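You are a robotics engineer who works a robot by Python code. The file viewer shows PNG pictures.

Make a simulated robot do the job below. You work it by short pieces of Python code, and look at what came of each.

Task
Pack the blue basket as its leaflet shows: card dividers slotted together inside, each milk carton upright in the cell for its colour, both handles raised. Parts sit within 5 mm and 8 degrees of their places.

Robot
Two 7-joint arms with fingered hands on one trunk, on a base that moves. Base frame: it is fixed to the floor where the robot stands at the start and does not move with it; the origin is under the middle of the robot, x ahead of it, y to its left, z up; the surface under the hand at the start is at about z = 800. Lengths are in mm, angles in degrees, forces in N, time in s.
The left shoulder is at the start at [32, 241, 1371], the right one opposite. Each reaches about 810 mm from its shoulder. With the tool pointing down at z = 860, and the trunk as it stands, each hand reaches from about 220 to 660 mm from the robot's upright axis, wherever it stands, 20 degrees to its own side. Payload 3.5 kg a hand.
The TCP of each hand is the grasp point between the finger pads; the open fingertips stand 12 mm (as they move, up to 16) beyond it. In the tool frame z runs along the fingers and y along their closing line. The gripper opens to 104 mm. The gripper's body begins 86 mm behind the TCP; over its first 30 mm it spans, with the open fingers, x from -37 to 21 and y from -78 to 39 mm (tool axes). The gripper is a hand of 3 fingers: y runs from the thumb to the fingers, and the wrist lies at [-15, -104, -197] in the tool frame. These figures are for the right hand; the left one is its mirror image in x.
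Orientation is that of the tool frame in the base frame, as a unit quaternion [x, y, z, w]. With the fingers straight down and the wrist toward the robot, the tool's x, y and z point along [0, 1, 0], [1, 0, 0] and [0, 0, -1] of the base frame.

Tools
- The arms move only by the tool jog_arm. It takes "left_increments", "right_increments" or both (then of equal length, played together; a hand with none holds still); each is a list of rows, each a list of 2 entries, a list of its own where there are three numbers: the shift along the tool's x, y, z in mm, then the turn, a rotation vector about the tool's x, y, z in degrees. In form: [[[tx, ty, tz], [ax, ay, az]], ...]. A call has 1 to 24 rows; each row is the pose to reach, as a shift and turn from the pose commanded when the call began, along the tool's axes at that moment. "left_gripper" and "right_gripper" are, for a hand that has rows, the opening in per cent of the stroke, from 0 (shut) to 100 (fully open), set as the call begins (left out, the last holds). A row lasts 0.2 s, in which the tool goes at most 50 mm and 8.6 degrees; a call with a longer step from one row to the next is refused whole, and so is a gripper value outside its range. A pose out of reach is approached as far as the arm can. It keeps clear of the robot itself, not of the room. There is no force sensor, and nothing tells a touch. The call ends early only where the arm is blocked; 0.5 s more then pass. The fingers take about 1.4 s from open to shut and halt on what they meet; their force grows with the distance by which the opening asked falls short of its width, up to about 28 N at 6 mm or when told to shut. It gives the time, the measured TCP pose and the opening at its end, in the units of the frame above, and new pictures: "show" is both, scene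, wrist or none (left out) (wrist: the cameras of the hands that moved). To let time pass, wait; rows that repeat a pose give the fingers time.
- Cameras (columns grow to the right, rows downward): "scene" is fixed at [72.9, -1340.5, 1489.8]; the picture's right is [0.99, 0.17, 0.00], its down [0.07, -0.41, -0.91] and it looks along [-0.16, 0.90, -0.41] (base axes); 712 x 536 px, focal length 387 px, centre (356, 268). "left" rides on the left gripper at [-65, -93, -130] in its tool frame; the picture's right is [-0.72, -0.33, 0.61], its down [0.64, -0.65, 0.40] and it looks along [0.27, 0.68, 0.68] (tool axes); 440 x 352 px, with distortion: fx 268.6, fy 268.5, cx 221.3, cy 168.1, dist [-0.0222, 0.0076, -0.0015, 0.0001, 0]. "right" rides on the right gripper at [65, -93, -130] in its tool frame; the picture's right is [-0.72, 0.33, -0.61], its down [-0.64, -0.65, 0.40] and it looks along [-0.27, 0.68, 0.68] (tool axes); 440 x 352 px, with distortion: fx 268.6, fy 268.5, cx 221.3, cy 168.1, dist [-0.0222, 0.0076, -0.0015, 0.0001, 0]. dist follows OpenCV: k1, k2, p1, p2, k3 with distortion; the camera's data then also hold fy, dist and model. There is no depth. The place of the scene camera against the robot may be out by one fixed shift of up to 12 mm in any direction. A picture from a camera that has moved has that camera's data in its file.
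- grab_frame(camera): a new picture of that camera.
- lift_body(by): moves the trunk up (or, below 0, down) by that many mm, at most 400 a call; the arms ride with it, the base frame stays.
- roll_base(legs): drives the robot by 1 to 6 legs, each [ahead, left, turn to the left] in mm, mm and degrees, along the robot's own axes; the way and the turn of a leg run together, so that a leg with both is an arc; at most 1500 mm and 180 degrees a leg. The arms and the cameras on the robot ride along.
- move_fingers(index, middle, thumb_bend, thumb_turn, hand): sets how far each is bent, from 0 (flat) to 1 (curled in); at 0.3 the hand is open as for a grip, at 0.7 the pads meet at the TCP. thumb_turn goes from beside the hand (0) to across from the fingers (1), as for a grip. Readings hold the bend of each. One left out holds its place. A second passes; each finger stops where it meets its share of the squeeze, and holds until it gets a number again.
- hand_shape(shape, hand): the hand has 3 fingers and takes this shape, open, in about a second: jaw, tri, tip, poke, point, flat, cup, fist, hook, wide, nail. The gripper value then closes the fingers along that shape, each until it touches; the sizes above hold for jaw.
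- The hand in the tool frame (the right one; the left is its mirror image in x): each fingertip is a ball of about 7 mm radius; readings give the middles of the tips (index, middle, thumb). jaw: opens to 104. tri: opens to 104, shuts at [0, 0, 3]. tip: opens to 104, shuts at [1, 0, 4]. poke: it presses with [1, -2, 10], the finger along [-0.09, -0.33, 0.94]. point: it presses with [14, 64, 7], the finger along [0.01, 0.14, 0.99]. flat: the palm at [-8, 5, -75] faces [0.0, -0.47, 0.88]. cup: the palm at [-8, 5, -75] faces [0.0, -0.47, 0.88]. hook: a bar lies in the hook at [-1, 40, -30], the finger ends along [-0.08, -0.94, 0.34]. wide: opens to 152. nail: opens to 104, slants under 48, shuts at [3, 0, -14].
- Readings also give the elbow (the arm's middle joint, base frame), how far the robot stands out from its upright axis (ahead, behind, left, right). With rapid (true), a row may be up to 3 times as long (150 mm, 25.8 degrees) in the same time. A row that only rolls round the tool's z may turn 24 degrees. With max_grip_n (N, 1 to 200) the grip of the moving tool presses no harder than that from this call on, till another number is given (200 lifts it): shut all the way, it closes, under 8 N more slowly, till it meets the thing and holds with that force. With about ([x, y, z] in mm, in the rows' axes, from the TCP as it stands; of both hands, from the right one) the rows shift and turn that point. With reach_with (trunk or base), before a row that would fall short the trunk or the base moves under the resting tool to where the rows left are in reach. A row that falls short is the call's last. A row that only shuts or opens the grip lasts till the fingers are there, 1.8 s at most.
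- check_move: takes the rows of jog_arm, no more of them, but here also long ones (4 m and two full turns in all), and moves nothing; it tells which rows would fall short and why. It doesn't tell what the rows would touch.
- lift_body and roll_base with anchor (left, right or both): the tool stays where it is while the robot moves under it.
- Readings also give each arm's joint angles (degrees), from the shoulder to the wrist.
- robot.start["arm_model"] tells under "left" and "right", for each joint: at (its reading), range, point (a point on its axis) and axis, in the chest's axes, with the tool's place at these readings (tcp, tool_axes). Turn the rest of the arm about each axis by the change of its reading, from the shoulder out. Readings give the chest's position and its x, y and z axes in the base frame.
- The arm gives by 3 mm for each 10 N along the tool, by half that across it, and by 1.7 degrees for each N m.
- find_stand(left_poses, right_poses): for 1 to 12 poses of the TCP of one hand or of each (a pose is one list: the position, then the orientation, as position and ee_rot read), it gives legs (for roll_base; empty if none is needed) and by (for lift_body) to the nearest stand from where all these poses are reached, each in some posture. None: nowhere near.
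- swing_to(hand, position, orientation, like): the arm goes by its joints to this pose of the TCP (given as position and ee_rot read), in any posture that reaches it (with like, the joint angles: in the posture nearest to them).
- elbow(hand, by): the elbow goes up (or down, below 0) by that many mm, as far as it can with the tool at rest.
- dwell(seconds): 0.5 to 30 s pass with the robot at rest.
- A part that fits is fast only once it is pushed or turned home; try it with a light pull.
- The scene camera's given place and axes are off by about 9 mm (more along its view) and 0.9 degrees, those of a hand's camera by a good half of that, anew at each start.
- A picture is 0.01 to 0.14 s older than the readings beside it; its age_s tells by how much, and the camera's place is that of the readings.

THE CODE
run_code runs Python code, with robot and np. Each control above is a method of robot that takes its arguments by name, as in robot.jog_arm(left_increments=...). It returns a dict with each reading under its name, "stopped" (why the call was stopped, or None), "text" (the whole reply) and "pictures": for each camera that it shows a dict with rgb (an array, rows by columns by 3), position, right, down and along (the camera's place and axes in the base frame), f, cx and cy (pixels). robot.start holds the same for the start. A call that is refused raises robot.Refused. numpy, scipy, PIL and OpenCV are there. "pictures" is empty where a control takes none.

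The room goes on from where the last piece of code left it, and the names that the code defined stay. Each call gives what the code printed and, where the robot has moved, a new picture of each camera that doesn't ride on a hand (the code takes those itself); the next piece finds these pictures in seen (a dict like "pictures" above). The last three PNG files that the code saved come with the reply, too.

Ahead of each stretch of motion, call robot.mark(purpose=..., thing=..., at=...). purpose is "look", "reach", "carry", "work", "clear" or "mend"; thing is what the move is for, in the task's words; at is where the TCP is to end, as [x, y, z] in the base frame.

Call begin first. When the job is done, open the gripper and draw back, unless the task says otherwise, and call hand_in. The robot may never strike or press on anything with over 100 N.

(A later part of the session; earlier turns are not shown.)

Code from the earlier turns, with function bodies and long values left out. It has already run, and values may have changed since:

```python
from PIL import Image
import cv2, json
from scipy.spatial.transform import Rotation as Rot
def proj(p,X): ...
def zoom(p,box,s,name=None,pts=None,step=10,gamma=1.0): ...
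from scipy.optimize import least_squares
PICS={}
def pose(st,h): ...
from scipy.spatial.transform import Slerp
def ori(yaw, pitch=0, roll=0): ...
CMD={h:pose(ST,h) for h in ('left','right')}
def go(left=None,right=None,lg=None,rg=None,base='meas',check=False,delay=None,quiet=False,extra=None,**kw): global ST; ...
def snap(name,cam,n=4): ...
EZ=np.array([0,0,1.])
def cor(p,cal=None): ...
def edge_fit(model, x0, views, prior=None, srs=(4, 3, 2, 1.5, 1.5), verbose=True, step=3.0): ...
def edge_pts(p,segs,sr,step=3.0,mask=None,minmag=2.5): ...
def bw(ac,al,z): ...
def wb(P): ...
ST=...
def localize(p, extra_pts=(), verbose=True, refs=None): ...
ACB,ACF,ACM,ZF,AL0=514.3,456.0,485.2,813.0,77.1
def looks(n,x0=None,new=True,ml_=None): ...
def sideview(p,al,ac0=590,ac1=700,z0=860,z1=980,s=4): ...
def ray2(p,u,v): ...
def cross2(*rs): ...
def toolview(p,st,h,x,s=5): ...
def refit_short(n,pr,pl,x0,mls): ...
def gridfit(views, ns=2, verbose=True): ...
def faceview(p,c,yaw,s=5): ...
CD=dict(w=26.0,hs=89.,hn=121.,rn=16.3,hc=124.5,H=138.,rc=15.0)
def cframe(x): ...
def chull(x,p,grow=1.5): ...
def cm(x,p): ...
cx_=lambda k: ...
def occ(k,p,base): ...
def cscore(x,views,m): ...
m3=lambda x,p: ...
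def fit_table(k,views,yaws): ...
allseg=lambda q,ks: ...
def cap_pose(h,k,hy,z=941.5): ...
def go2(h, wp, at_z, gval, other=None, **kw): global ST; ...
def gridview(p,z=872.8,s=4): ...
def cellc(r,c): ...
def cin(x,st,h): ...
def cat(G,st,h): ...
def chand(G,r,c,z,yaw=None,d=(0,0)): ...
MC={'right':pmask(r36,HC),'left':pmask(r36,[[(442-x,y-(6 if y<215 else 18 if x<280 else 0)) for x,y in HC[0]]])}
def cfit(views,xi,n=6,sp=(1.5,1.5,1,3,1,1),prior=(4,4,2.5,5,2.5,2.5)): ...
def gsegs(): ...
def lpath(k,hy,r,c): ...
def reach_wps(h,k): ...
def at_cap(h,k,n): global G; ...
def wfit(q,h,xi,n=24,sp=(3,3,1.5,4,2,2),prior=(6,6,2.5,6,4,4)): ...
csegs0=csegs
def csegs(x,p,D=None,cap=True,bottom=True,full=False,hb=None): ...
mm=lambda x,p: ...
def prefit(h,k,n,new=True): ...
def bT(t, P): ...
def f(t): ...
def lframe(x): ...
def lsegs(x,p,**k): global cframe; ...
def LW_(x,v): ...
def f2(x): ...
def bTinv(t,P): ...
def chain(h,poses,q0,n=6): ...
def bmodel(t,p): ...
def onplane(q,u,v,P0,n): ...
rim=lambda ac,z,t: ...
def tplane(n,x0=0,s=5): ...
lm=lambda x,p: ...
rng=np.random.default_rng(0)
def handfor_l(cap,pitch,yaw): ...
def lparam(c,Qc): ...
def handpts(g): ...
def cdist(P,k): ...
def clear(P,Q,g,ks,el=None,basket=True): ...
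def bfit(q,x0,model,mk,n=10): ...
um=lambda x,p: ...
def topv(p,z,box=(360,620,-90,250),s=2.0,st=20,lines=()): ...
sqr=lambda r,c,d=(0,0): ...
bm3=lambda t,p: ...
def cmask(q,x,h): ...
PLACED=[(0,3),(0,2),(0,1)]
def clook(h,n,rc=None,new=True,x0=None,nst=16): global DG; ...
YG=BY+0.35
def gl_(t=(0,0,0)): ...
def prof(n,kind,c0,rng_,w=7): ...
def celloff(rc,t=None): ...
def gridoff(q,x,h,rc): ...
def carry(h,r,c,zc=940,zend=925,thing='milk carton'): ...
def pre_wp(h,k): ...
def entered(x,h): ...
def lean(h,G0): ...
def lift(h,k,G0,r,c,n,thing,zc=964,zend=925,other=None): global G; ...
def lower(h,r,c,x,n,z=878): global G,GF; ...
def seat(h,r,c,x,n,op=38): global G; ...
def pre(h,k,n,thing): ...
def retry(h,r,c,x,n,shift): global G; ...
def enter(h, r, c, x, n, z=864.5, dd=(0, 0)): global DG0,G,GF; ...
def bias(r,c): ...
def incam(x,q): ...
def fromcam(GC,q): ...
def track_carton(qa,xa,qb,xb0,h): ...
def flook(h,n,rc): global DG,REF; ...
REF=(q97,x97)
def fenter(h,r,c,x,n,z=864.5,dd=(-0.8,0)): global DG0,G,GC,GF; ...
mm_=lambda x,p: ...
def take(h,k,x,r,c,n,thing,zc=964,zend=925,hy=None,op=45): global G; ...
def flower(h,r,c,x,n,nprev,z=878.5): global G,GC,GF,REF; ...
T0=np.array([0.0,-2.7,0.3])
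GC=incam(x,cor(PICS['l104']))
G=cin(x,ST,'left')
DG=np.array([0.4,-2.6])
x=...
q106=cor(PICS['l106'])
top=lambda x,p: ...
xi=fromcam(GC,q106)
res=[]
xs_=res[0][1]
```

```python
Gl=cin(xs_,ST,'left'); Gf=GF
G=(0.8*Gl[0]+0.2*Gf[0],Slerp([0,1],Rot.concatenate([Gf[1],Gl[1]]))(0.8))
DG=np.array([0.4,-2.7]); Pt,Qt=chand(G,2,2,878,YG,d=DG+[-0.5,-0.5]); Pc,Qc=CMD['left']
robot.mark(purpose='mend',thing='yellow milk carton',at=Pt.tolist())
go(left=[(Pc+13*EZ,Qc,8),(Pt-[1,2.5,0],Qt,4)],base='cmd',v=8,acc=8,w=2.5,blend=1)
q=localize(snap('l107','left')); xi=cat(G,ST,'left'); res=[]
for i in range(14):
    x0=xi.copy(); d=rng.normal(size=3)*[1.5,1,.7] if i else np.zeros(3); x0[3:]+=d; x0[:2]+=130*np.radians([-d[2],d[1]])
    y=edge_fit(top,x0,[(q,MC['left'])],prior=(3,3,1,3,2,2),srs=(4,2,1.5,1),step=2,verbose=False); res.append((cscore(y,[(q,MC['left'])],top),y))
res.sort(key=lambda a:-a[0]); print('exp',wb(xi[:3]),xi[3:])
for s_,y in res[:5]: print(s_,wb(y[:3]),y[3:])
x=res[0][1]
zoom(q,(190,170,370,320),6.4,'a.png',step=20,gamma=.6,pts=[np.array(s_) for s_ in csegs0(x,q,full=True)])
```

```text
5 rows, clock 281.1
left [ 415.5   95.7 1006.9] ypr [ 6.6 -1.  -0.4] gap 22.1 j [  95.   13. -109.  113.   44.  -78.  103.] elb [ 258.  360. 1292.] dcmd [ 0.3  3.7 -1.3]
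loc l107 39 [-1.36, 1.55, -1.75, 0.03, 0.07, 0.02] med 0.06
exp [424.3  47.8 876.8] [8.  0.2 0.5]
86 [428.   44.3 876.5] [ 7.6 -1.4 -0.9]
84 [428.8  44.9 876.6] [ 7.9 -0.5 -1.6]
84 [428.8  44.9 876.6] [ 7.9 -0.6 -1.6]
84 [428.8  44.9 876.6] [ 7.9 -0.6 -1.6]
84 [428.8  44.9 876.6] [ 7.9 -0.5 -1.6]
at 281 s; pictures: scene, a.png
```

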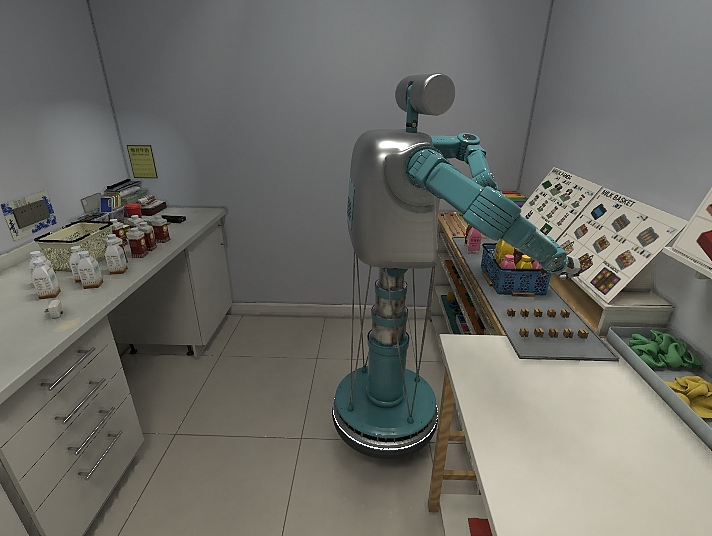

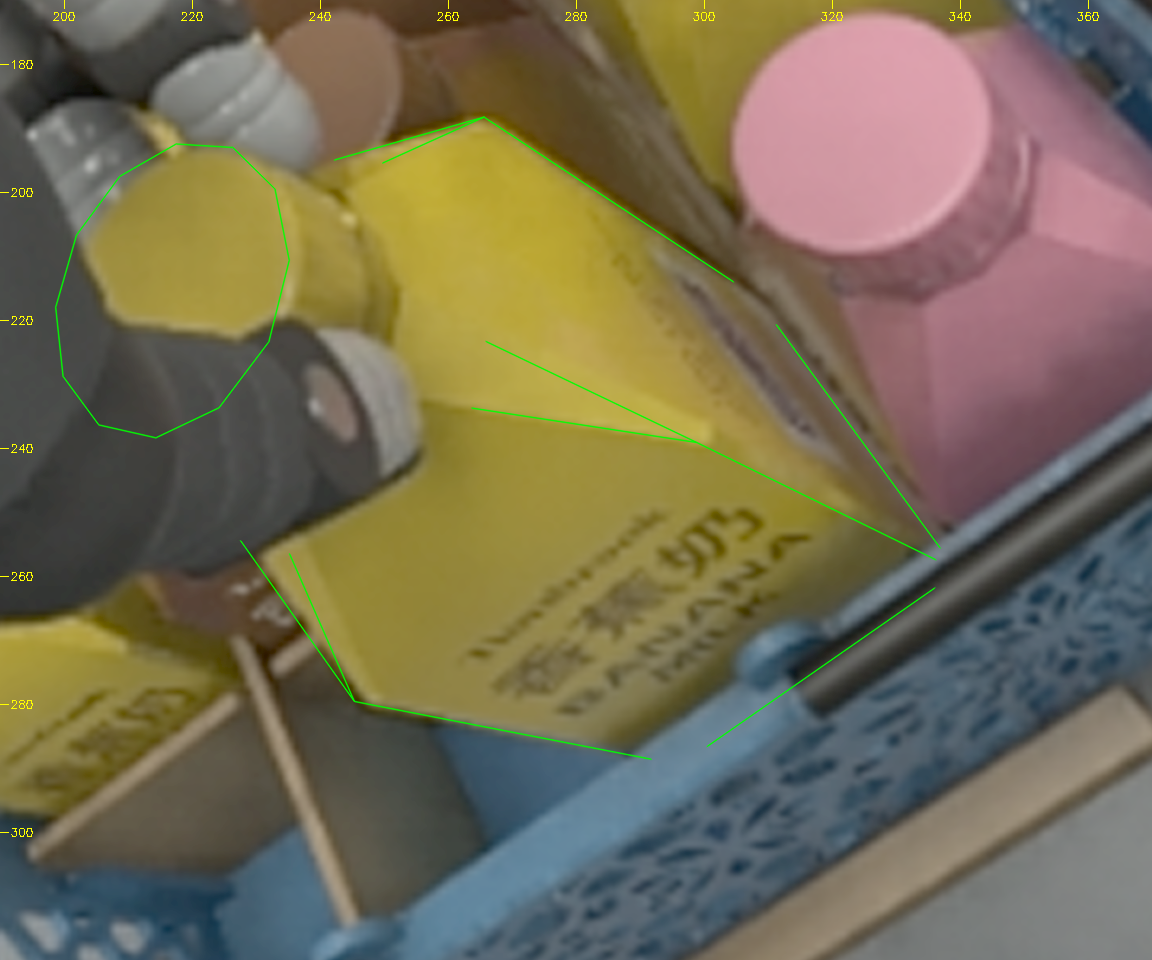

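```python
q107=cor(PICS['l107']); x=track_carton(REF[0],REF[1],q107,x,'left')
def foot(x): return [tuple(wb(cframe(x)[0]+cframe(x)[1].apply([a,b,0]))[:2]) for a,b in ((-26,-26),(-26,26),(26,26),(26,-26),(-26,-26))]
Image.fromarray(topv(q107,872.8,(390,475,0,150),7,10,gl_(T0)+[foot(x)])).save('b.png')
for n in ('l86','l87','l88','l91','l95','l98','l99','l100','l101','l103'): print(n,'S0',prof(n,'S',135,(415,445)),'S1',prof(n,'S',76,(415,440)),'S2',prof(n,'S',17,(415,440)))
for n in ('r75','r79','r82','r84'): print(n,'S0',prof(n,'S',135,(415,445)),'S1',prof(n,'S',76,(415,440)),'S2',prof(n,'S',17,(415,440)))
```

```text
track 34 med 0.1425247091022328 [427.   43.2 875.1] [10.1 -1.5 -0.5]
l86 S0 (np.float64(134.6), np.float64(3.2)) S1 (np.float64(74.8), np.float64(3.2)) S2 (np.float64(15.8), np.float64(2.8))
l87 S0 (np.float64(134.8), np.float64(3.2)) S1 (np.float64(75.1), np.float64(3.0)) S2 (np.float64(16.5), np.float64(1.8))
l88 S0 (np.float64(135.6), np.float64(3.2)) S1 (np.float64(75.3), np.float64(3.0)) S2 (np.float64(16.3), np.float64(3.4))
l91 S0 (np.float64(134.9), np.float64(3.0)) S1 (np.float64(75.5), np.float64(1.8)) S2 (np.float64(10.0), np.float64(0.0))
l95 S0 (np.float64(135.1), np.float64(3.0)) S1 (np.float64(74.9), np.float64(3.0)) S2 (np.float64(10.0), np.float64(0.0))
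l98 S0 (np.float64(135.7), np.float64(3.4)) S1 (np.float64(75.4), np.float64(3.2)) S2 (np.float64(18.8), np.float64(8.8))
l99 S0 (np.float64(135.4), np.float64(3.2)) S1 (np.float64(75.1), np.float64(3.0)) S2 (np.float64(19.9), np.float64(8.2))
l100 S0 (np.float64(135.3), np.float64(3.4)) S1 (np.float64(75.1), np.float64(3.0)) S2 (np.float64(16.8), np.float64(4.0))
l101 S0 (np.float64(135.1), np.float64(3.4)) S1 (np.float64(75.0), np.float64(3.2)) S2 (np.float64(10.0), np.float64(0.0))
l103 S0 (np.float64(135.4), np.float64(3.2)) S1 (np.float64(75.0), np.float64(3.2)) S2 (np.float64(14.3), np.float64(7.8))
r75 S0 (np.float64(128.0), np.float64(0.0)) S1 (np.float64(71.7), np.float64(5.4)) S2 (np.float64(16.5), np.float64(3.4))
r79 S0 (np.float64(128.0), np.float64(0.0)) S1 (np.float64(75.5), np.float64(2.2)) S2 (np.float64(17.2), np.float64(3.2))
r82 S0 (np.float64(131.7), np.float64(7.4)) S1 (np.float64(75.7), np.float64(3.4)) S2 (np.float64(17.0), np.float64(3.2))
r84 S0 (np.float64(134.5), np.float64(2.2)) S1 (np.float64(75.4), np.float64(3.2)) S2 (np.float64(16.2), np.float64(3.2))
at 281 s; pictures: b.png
```

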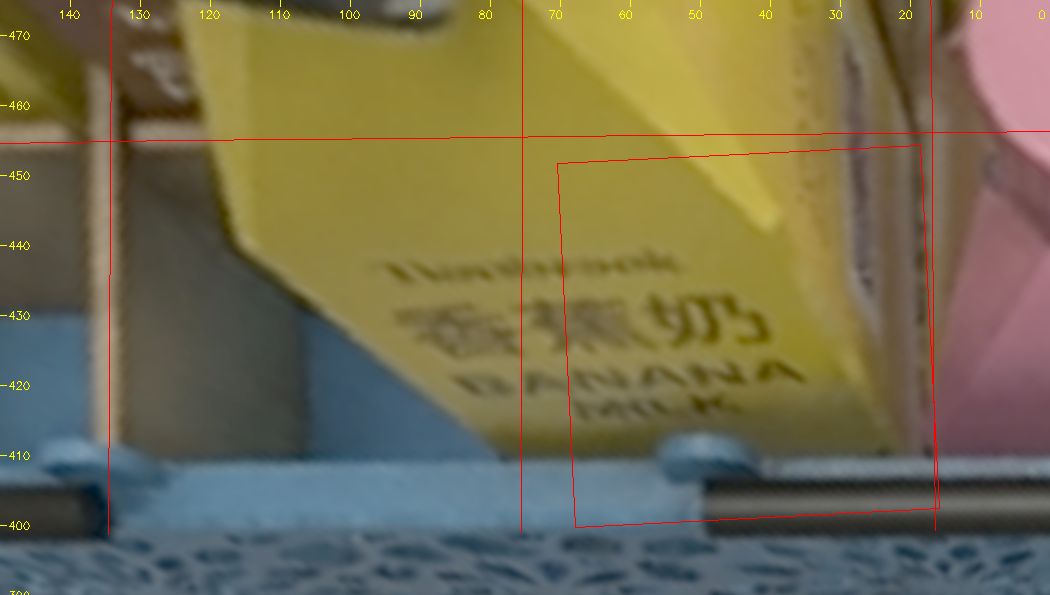

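```python
def rimmask(q,h):
    m=(MC[h]>0).astype(np.uint8).copy()
    poly=proj(q,np.array([bw(399.3,al,906) for al in np.linspace(-60,210,20)]+[bw(360,al,880) for al in np.linspace(210,-60,20)]))
    cv2.fillPoly(m,[poly.round().astype(np.int32)],0)
    for al in (39,113): u=proj(q,bw(396,al,917))[0]; cv2.circle(m,tuple(int(a) for a in u),10,0,-1)
    return m
def track_carton(qa,xa,qb,xb0,h,verbose=True):
    ca,Qa=cframe(xa); cam=Qa.inv().apply(qa['position']-ca); w=CD['w']; ob=[]; mk=rimmask(qb,h); mke=cv2.erode(mk,np.ones((7,7),np.uint8))
    ga,gb=[cv2.resize(cv2.cvtColor(q_['rgb'].astype(np.uint8),cv2.COLOR_RGB2GRAY).astype(np.float32),None,fx=4,fy=4,interpolation=cv2.INTER_CUBIC) for q_ in (qa,qb)]
    hp=lambda g_:g_-cv2.GaussianBlur(g_,(0,0),8); ga,gb=hp(ga),hp(gb); hw=14; sr=14; cb,Qb_=cframe(xb0)
    for a in (0,90,180,270):
        n=np.array([np.cos(np.radians(a)),np.sin(np.radians(a)),0]); t=np.cross(EZ,n)
        if n@cam<w+10: continue
        for z in range(22,90,8):
            for s_ in (-18,-12,-6,0,6,12,18):
                L_=n*w+t*s_+z*EZ; u=proj(qa,ca+Qa.apply(L_))[0]; ub=proj(qb,cb+Qb_.apply(L_))[0]
                if not mke[int(ub[1]),int(ub[0])]: continue
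                U=(u*4+1.5).round().astype(int); V=(ub*4+1.5).round().astype(int); T_=ga[U[1]-hw:U[1]+hw+1,U[0]-hw:U[0]+hw+1]
                gy,gx=np.gradient(T_); ev,evec=np.linalg.eigh([[np.mean(gx*gx),np.mean(gx*gy)],[np.mean(gx*gy),np.mean(gy*gy)]])
                if T_.std()<2.0: continue
                r_=cv2.matchTemplate(gb[V[1]-hw-sr:V[1]+hw+sr+1,V[0]-hw-sr:V[0]+hw+sr+1],T_,cv2.TM_CCOEFF_NORMED); _,mx,_,(i,j)=cv2.minMaxLoc(r_)
                if mx>0.85 and 0<i<2*sr and 0<j<2*sr: ob.append((L_,u+(V-U+np.array([i-sr,j-sr]))/4,(evec*np.sqrt(ev/ev[1])**1.5).T))
    L_=np.array([o[0] for o in ob]); U=np.array([o[1] for o in ob]); W_=np.array([o[2] for o in ob]); mdl=lambda x,p:csegs(x,p); x=np.array(xb0)
    for sr_ in (3,1.5,1,1):
        e=edge_pts(qb,mdl(x,qb),sr_,mask=mk,step=2); I=e[:,0].astype(int)
        def f(y):
            c,Qy=cframe(y); S_=np.array(mdl(y,qb)); P_=S_[I,0]+(S_[I,1]-S_[I,0])*e[:,1:2]
            return np.r_[(np.einsum('nij,nj->ni',W_,proj(qb,c+Qy.apply(L_))-U)/0.35).ravel() if len(ob) else [],((proj(qb,P_)-e[:,2:4])*e[:,4:6]).sum(1)/0.5,(y-xb0)/[3,3,0.8,3,2,2]]
        s_=least_squares(f,x,loss='cauchy',f_scale=1.5); x=s_.x
    if verbose: print('track',len(ob),len(e),'med',round(np.median(abs(s_.fun)),2),wb(x[:3]),x[3:].round(2),'sd',np.sqrt(np.diag(np.linalg.inv(s_.jac.T@s_.jac))).round(2))
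    return x
for x0 in (x,res[0][1],res[1][1]): xt=track_carton(REF[0],REF[1],q107,x0,'left')
xt=track_carton(REF[0],REF[1],q107,xt,'left')
print('earlier l105:'); track_carton(REF[0],REF[1],cor(PICS['l105']),np.r_[bw(426,46.5,877.6),7.1,.1,-.2],'left')
zoom(q107,(230,170,370,310),8,'a.png',step=20,gamma=.6,pts=[np.array(s_) for s_ in csegs(xt,q107)])
```

```text
track 53 97 med 0.31 [427.1  43.5 875.1] [10.2 -1.3 -0.5] sd [0.2 0.1 0.3 0.1 0.1 0.2]
track 38 97 med 0.33 [427.2  43.5 875.3] [10.2 -1.3 -0.6] sd [0.2 0.1 0.4 0.1 0.1 0.2]
track 47 97 med 0.32 [427.2  43.5 875.3] [10.3 -1.3 -0.6] sd [0.2 0.1 0.4 0.1 0.1 0.2]
track 53 97 med 0.3 [427.1  43.5 875.2] [10.2 -1.3 -0.5] sd [0.2 0.1 0.3 0.1 0.1 0.2]
earlier l105:
track 74 101 med 0.21 [426.   46.5 877.5] [ 7.1  0.1 -0.1] sd [0.2 0.1 0.3 0.1 0.1 0.2]
at 281 s; pictures: a.png
```

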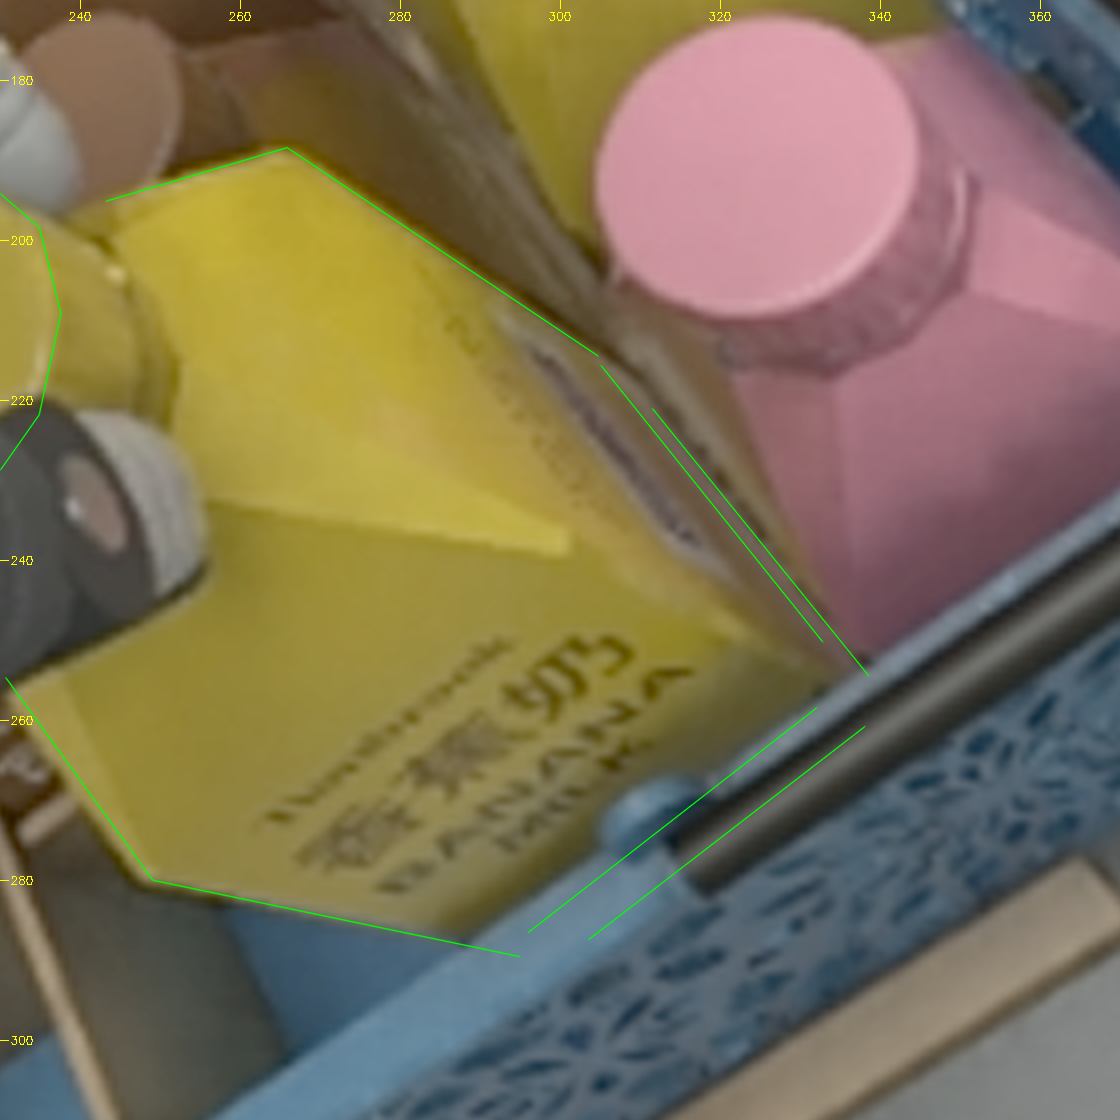

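```python
x=xt; GC=incam(x,q107); G=cin(x,ST,'left'); tgt=np.array([425.7,45.7])
go(left=[chand(G,2,2,877.5,YG,d=tgt-cellc(2,2))],v=3,acc=5,w=1.5)
x=flook('left','108',(2,2)); print(wb(x[:3])[:2]-tgt)
```

```text
3 rows, clock 282.0
left [ 415.1   93.6 1010.4] ypr [ 4.  -1.1  0.7] gap 22.1 j [  96.   13. -109.  113.   45.  -77.  101.] elb [ 258.  362. 1292.] dcmd [ 0.6  2.5 -0. ]
loc l108 37 [0.09, 2.31, -1.69, 0.03, -0.01, 0.02] med 0.07
track 56 96 med 0.3 [426.1  44.  878.4] [ 7.6 -0.3 -0.1] sd [0.2 0.1 0.3 0.1 0.1 0.2]
grid [67, 67, 67, 67, 67, 52, 49, 47, 38] [ 0.8 -1.9  0.3] cell offset [ 1.  -2.2]
rigid [426.2  43.8 878.5] [ 7.6 -0.3 -0.2] | OFF [-0.8 -3. ] gap 22.1
[ 0.4 -1.7]
at 282 s; pictures: scene, a.png
```

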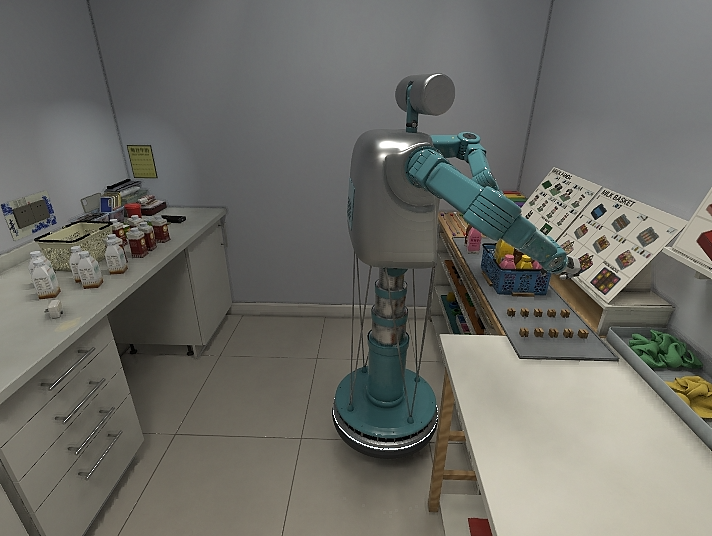

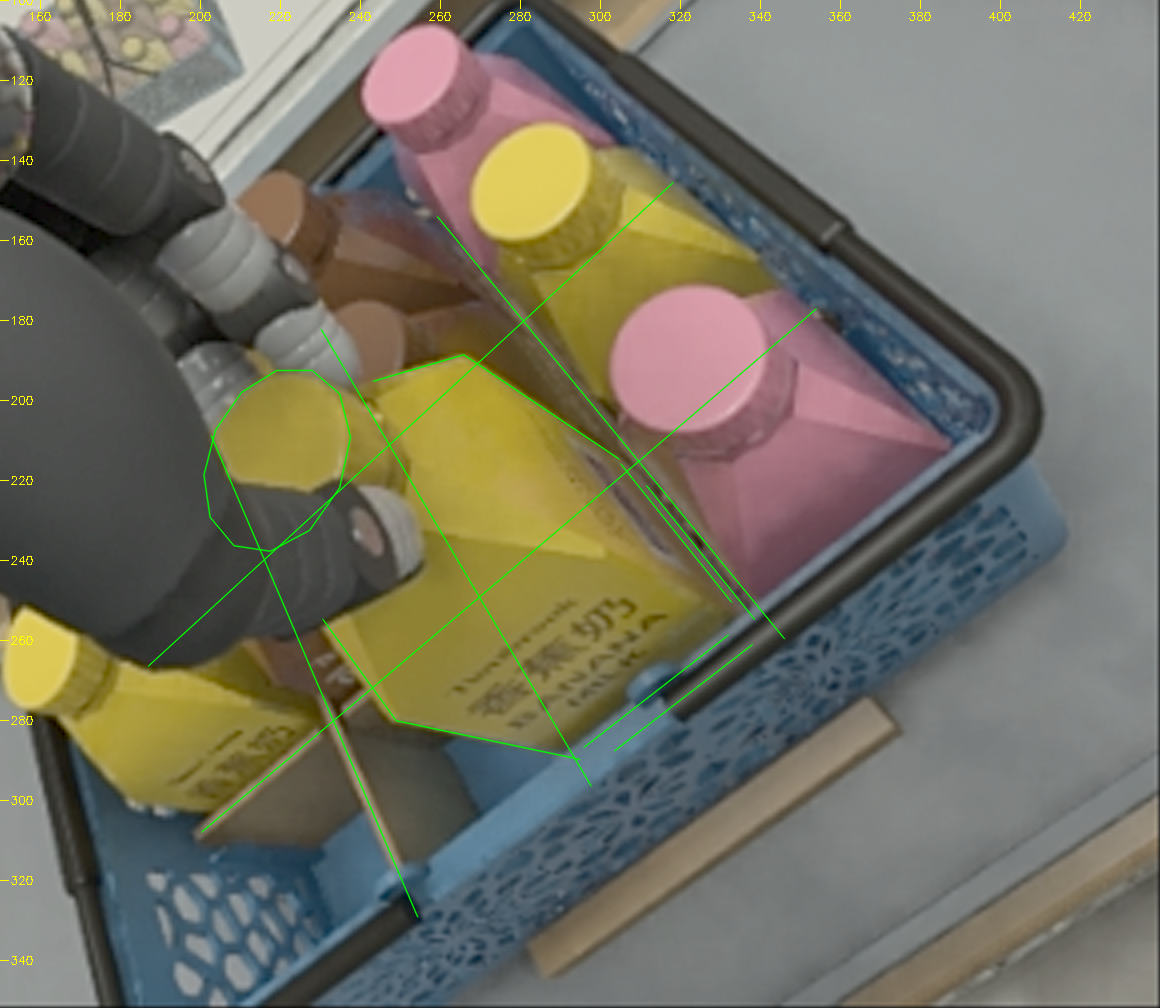

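```python
DG=np.array([426.3,45.3])-cellc(2,2)
x=fenter('left',2,2,x,'109',z=867.5)
print(wb(x[:3]))
```

```text
shift [-0.6  1.3]
3 rows, clock 282.8
left [ 413.8   95.  1000.4] ypr [ 4.  -0.9  0.7] gap 22.0 j [  95.   13. -110.  113.   44.  -76.  101.] elb [ 259.  360. 1288.] dcmd [0.1 2.7 0.9]
loc l109 36 [-0.45, 1.08, -1.71, 0.02, 0.02, 0.07] med 0.09
track 43 89 med 0.24 [425.2  46.1 868.4] [ 7.  -0.1 -0.2] sd [0.2 0.1 0.3 0.1 0.1 0.2]
grid [59, 56, 56, 55, 48, 48, 38, 38, 31] [ 0.6 -1.7  0. ] cell offset [ 0.6 -1.8]
rigid [424.9  45.7 868.1] [ 7.6 -0.3 -0. ] | OFF [-1.4 -1.3] gap 22.0
[425.2  46.1 868.4]
at 283 s; pictures: scene, a.png
```

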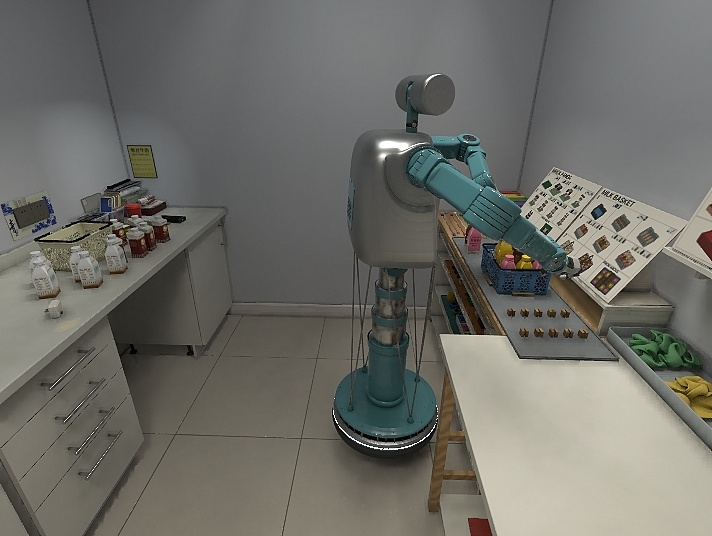

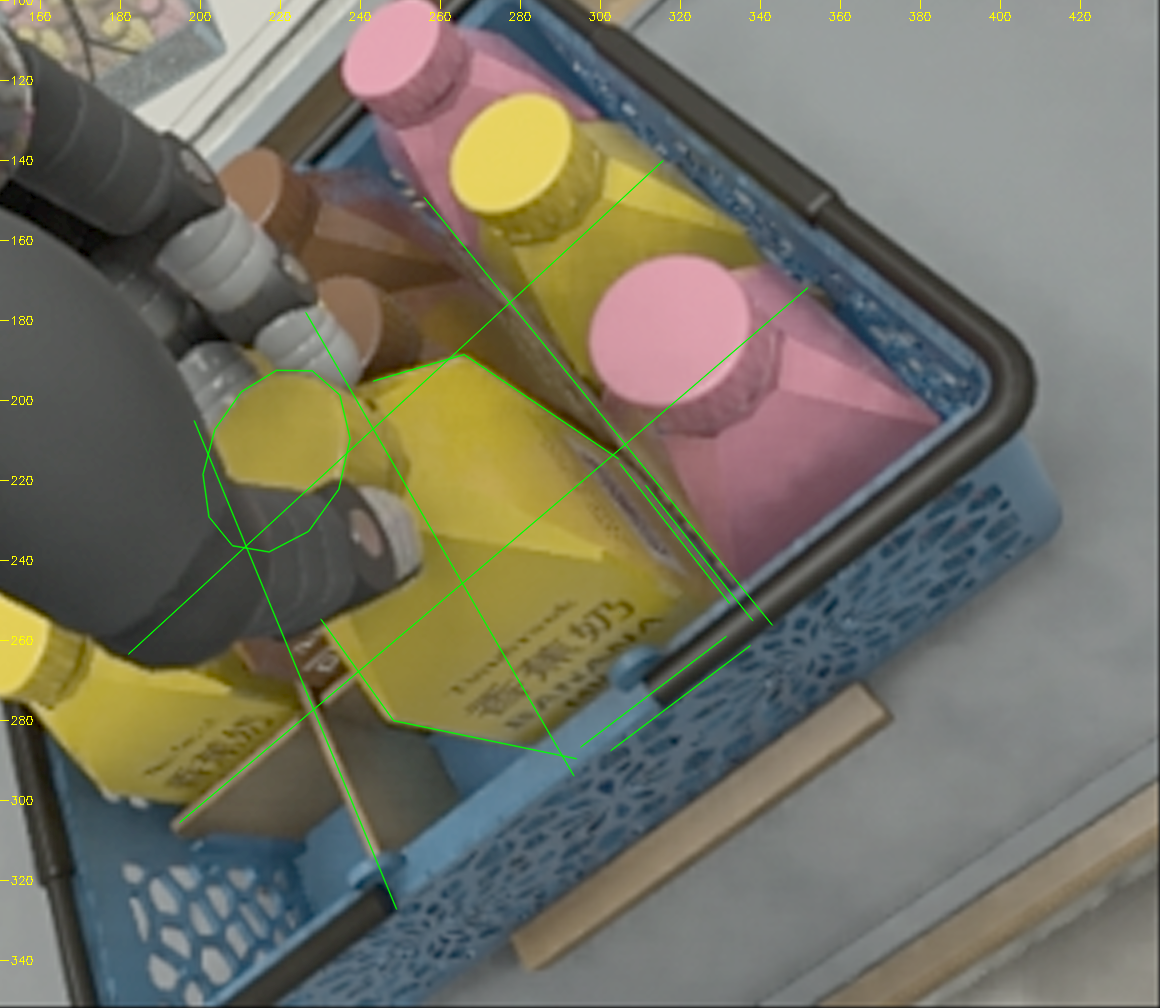

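```python
robot.mark(purpose='carry',thing='yellow milk carton',at=chand(G,2,2,ZF)[0].tolist())
GF=cin(x,ST,'left'); DG0=np.array([425.9,45.9])-cellc(2,2)
n0=len(PLACED); x=seat('left',2,2,x,'110')
if len(PLACED)>n0 and abs(x[2]-ZF)<3:
    x=pre('left','b2','111','brown milk carton')
```

```text
6 rows, clock 284.3
left [415.3  95.1 945.2] ypr [ 4.5 -0.9  0.8] gap 22.0 j [  89.   11. -114.  108.   36.  -74.  104.] elb [ 263.  351. 1251.] dcmd [0.4 3.1 1.5]
grip left gap 41.0 [[-6.1, 27.0, 3.8], [11.2, 28.5, 4.6], [-0.6, -28.9, 2.9]] [413.9, 95.2, 943.7] 285.8 None
loc l110 30 [-0.76, 0.74, -0.85, 0.01, 0.04, 0.06] med 0.09
seated [426.3  47.3 814.5] 6.5 cell [426.6  47.4] gap before 22.0
12 rows, clock 288.6
left [355.8 503.4 970.2] ypr [-38.8   0.3   0.3] gap 39.6 j [  92.   71. -111.   84.  126.  -43.  -61.] elb [  28.  544. 1275.] dcmd [-3.2  3.3  2. ]
loc l111 6 [-0.19, -1.2, -0.41, -0.11, 0.02, -0.0] med 0.14
b2 scores [94, 94, 92, 91, 89, 89] [358.1 503.5 807.9 -36.8] was [357.  504.7 809.3 -38.5]
at 289 s; pictures: scene, c.png, a.png
```

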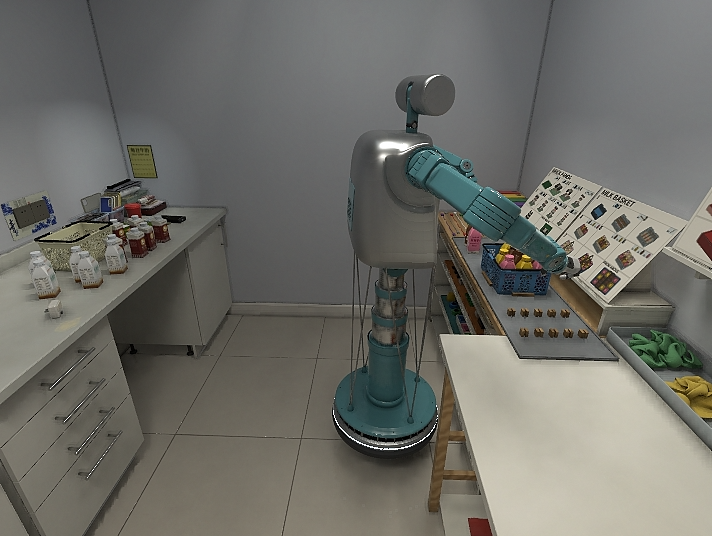

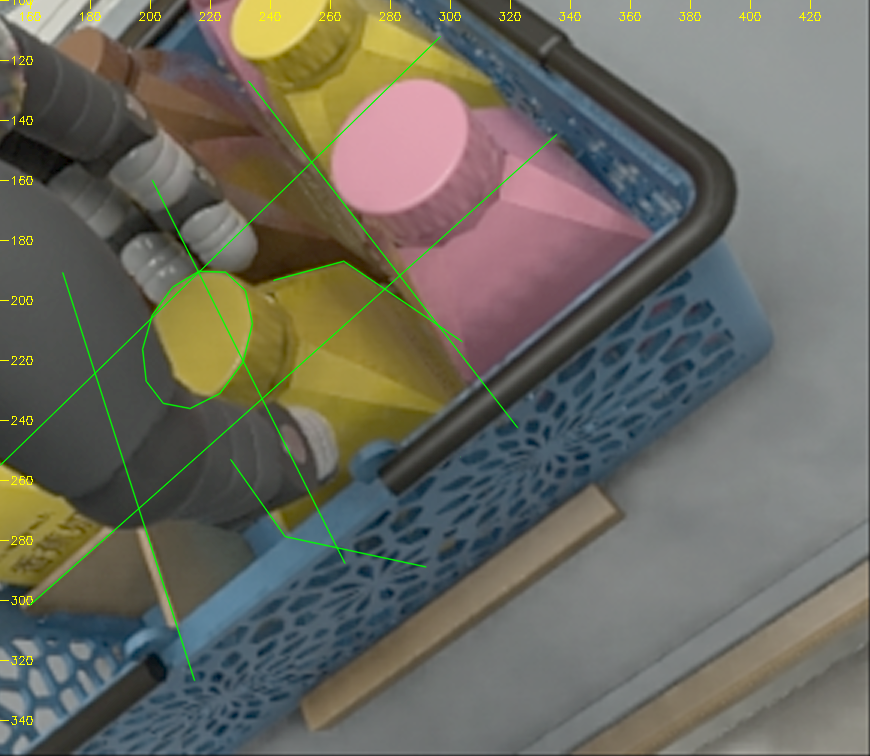

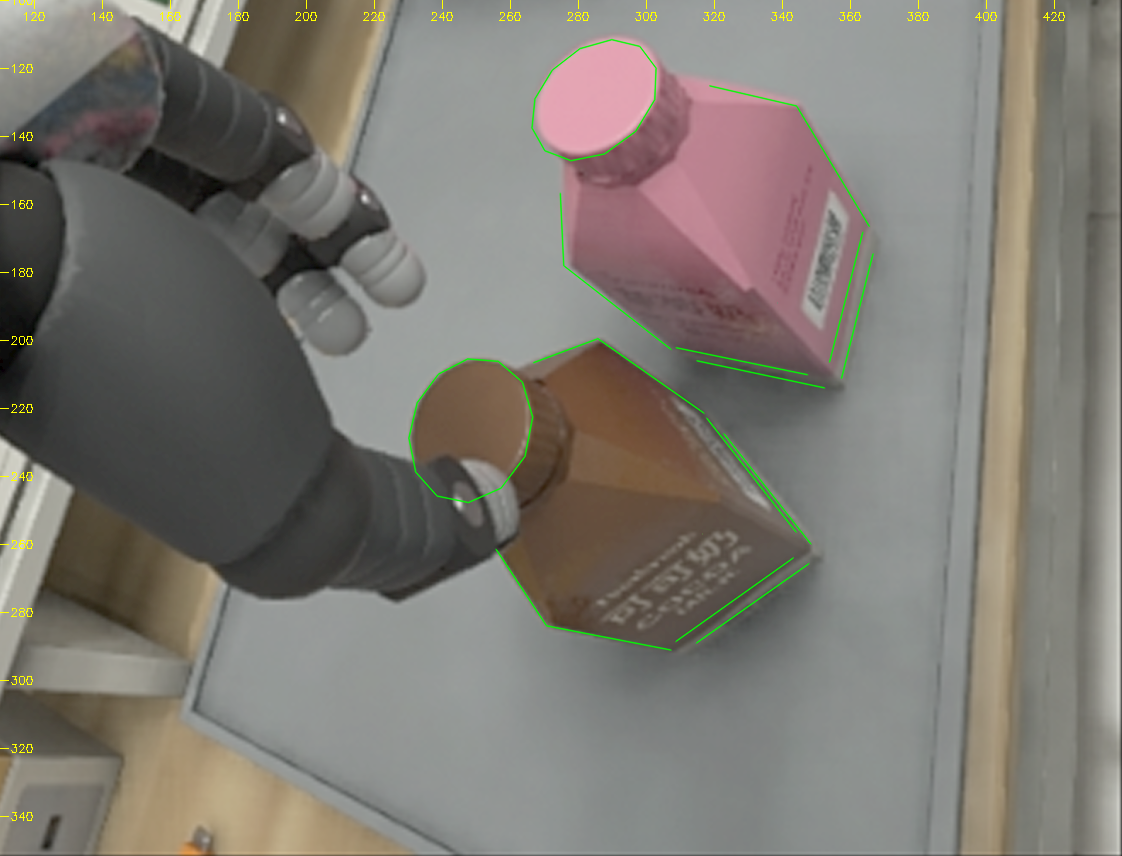

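```python
P,Q=pose(ST,'left')
r_=go(left=[(P+[0,0,128],None),(bw(430,100,1097),ori(6,-1,2)),(bw(426,100,945),ori(6,-1,2))],check=True)
if 'every row is in reach' in r_['text']:
    x=take('left','b2',x,2,1,'112','brown milk carton',zc=964,zend=929)
```

```text
15 rows: every row is in reach
left fingertips at the last pose, as now bent (base frame): [[439.0, 149.0, 940.0], [438.0, 166.0, 941.0], [385.0, 149.0, 942.0]]
3 rows, clock 289.5
left [356.8 501.2 938.6] ypr [-36.5   0.   -0. ] gap 45.7 j [  88.   68. -113.   82.  129.  -37.  -64.] elb [  37.  540. 1265.] dcmd [-3.3  2.4  1. ]
cap in hand before [ 2.6 -0.3  0.7]
grip left gap 23.6 [[-6.7, 12.4, 4.3], [11.3, 15.2, 2.6], [0.6, -24.0, 3.2]] [356.9, 501.0, 938.4] 291.3 None
16 rows, clock 295.0
left [ 413.1  154.8 1060.4] ypr [ 6.7 -0.6  2.9] gap 18.6 j [ 107.   22. -110.  120.   54.  -76.   98.] elb [ 232.  402. 1346.] dcmd [1.4 3.8 0.2]
loc l112 61 [-0.2, 0.13, -1.39, -0.01, 0.0, 0.01] med 0.07
scores [89, 85, 79, 79, 79, 76] expected [431.4 106.2 929.9] [ 7.6 -0.1 -0. ]
grid [53, 53, 53, 53, 53, 53, 52, 52, 36] [ 0.5 -2.5  0.3] cell offset [ 0.3 -2.9]
carton bottom [425.4 105.9 929.9] yaw 10.1 tilt [1.16, 0.51] cap in hand [ 1.7 -3.1  0.6] gap 18.6 OFF CELL [-0.7  0.8]
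at 295 s; pictures: scene, a.png
```

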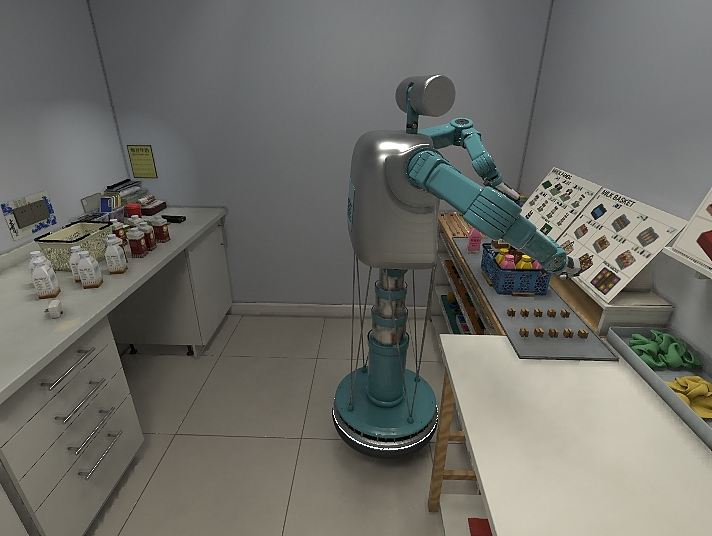

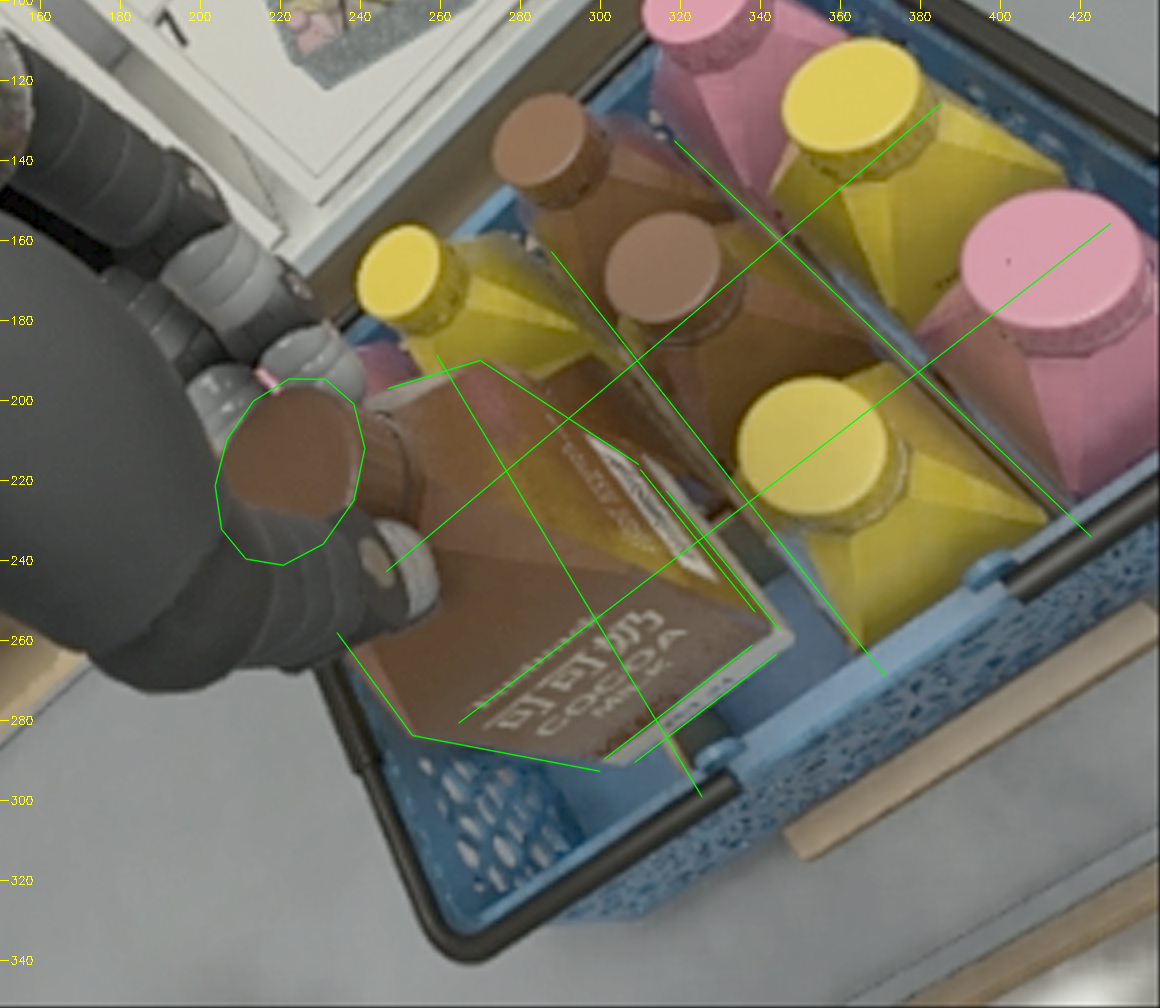

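```python
q112=cor(PICS['l112']); x0=x.copy(); x0[4]-=1.8; x0[1]-=4.2
out=wfit(q112,'left',x0,n=30,sp=(2,2,1.5,3,1.3,1.3))
for s_,y in out[:6]: print(s_,wb(y[:3]),y[3:])
x=clook('left','112',(2,1),new=False,x0=out[0][1],nst=2)
```

```text
124 [425.5 103.3 930.5] [ 9.3 -0.1 -0.3]
123 [425.5 103.2 930.5] [ 9.3 -0.1 -0.4]
123 [425.5 103.3 930.5] [ 9.3 -0.1 -0.3]
123 [425.5 103.2 930.5] [ 9.3 -0.1 -0.4]
123 [425.5 103.3 930.5] [ 9.3 -0.1 -0.3]
123 [425.5 103.3 930.5] [ 9.3 -0.1 -0.3]
loc l112 61 [-0.2, 0.13, -1.39, -0.01, 0.0, 0.01] med 0.07
scores [124, 124, 124, 124, 118, 117] expected [425.5 103.3 930.5] [ 9.3 -0.1 -0.3]
grid [51, 51, 51, 50, 50, 50, 50, 50, 35] [ 0.2 -2.5  0.3] cell offset [ 0.1 -2.8]
carton bottom [425.5 103.3 930.6] yaw 9.5 tilt [-0.11, -0.33] cap in hand [ 2.1 -4.5 -0.2] gap 18.6 OFF CELL [-0.4 -1.9]
at 295 s; pictures: a.png
```

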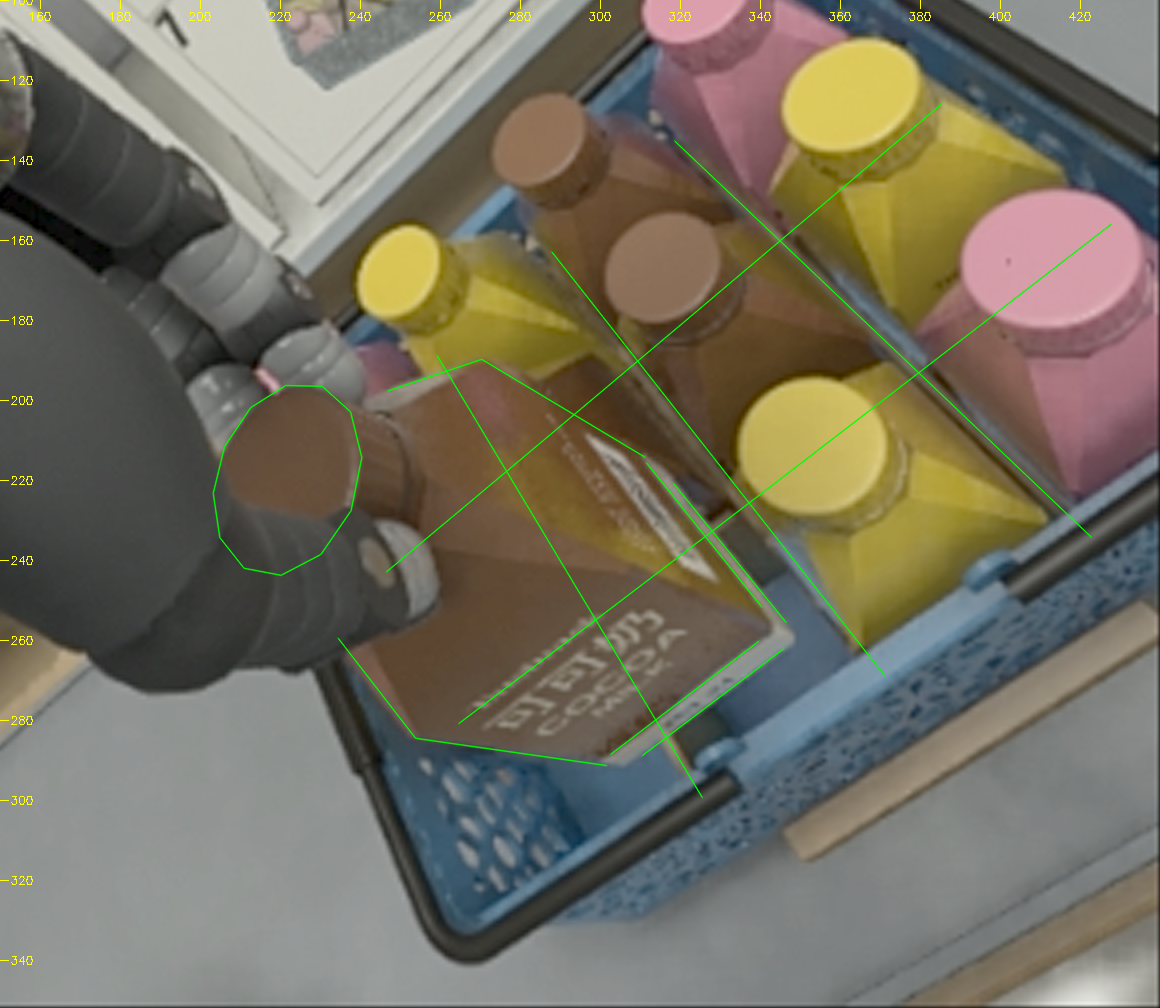

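```python
def flower(h,r,c,x,n,nprev,z=878.5):
    global G,GF,GC,REF
    q0=cor(PICS[h[0]+nprev]); REF=(q0,x); GC=incam(x,q0); G=cin(x,ST,h); z0=x[2]; b=bias(r,c)*[.9,1]+DG
    go(**{h:[chand(G,r,c,z0-6,YG,d=b)+(6,),chand(G,r,c,901,YG,d=b)+(12,),chand(G,r,c,892,YG,d=DG)+(9,),chand(G,r,c,z,YG,d=DG)+(8,)]},w=3,blend=2,acc=16)
    x=flook(h,n,(r,c)); GF=cin(x,ST,h); return x
tgt=np.array([425.3,105.1]); DG=tgt-cellc(2,1)
x=flower('left',2,1,x,'113','112'); print(wb(x[:3])[:2]-tgt)
```

```text
10 rows, clock 297.4
left [ 411.1  155.8 1007.3] ypr [ 4.8 -0.5  3.1] gap 18.9 j [ 101.   21. -115.  118.   45.  -72.  100.] elb [ 240.  398. 1318.] dcmd [-1.   3.5 -0.8]
loc l113 55 [0.44, 1.36, -1.99, 0.03, 0.0, 0.06] med 0.07
track 53 99 med 0.41 [424.8 109.3 878.2] [ 8.7  1.7 -0.2] sd [0.2 0.1 0.3 0.1 0.1 0.2]
grid [53, 53, 49, 42, 41, 41, 41, 41, 41] [-0.5 -2.6 -1. ] cell offset [ 0.1 -1.5]
rigid [424.7 105.5 877.9] [ 7.7  0.1 -0.3] | OFF [-1.1  2.8] gap 18.9
[-0.5  4.2]
at 297 s; pictures: scene, a.png
```

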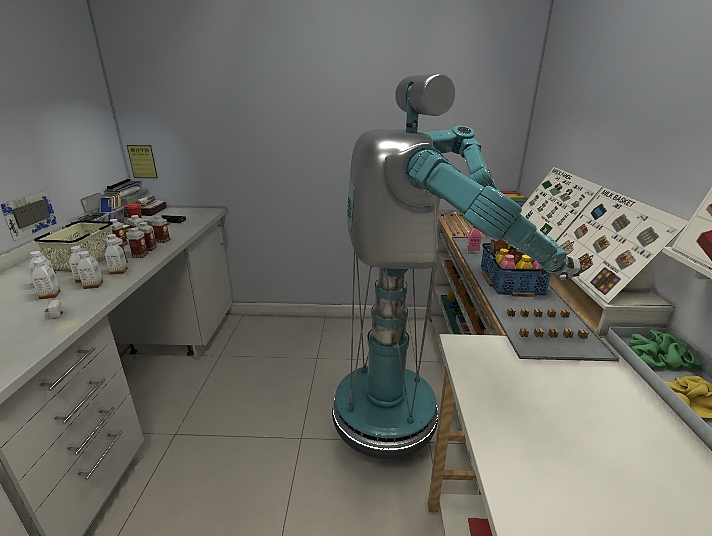

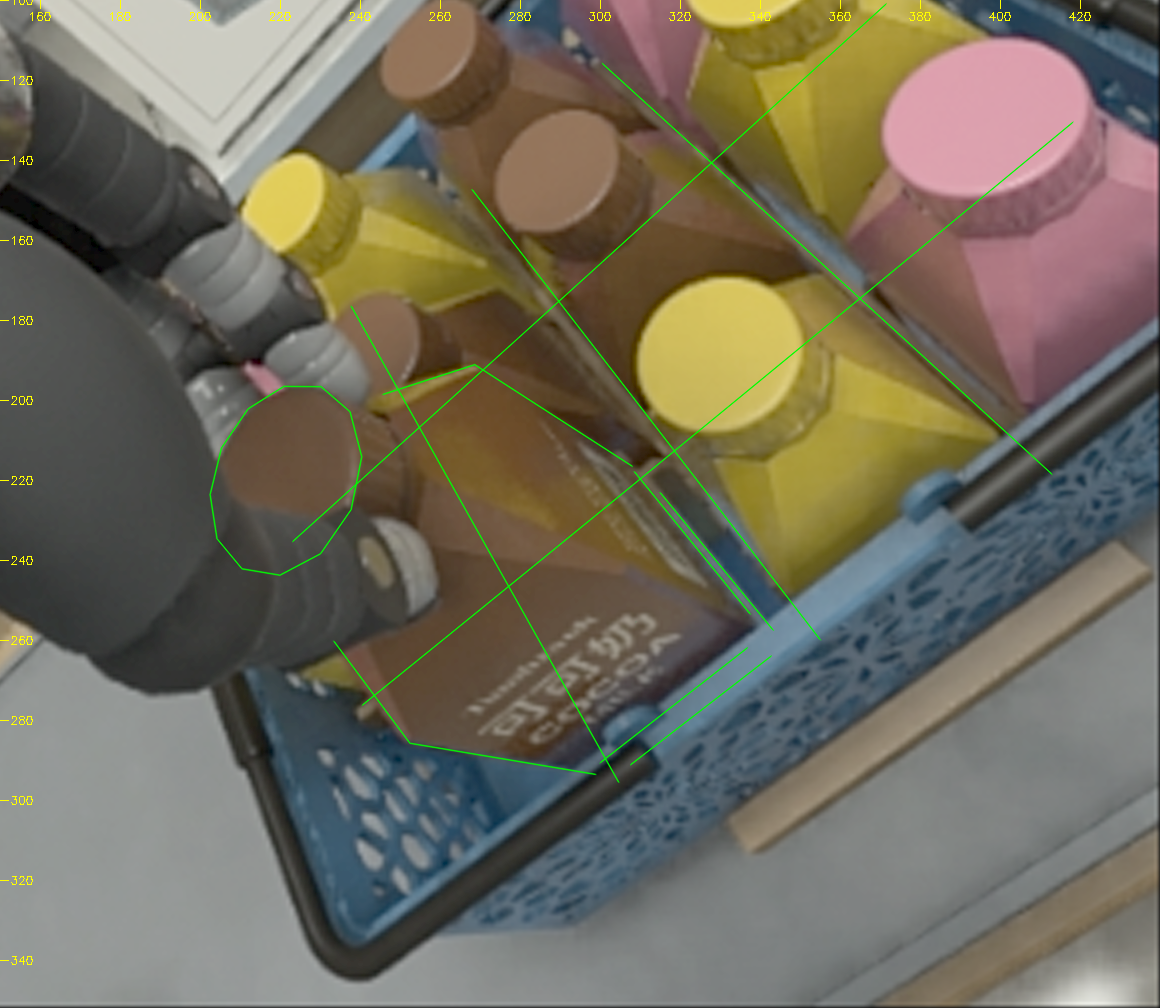

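```python
q113=cor(PICS['l113']); x=track_carton(REF[0],REF[1],q113,x,'left')
zoom(q113,(230,170,370,310),8,'a.png',step=20,gamma=.55,pts=[np.array(s_) for s_ in csegs(x,q113)])
Image.fromarray(topv(q113,872.8,(390,475,50,200),7,10,gl_(T0)+[foot(x)])).save('b.png')
```

```text
track 58 99 med 0.42 [424.8 109.3 878.2] [ 8.7  1.6 -0.2] sd [0.2 0.1 0.3 0.1 0.1 0.2]
at 297 s; pictures: a.png, b.png
```

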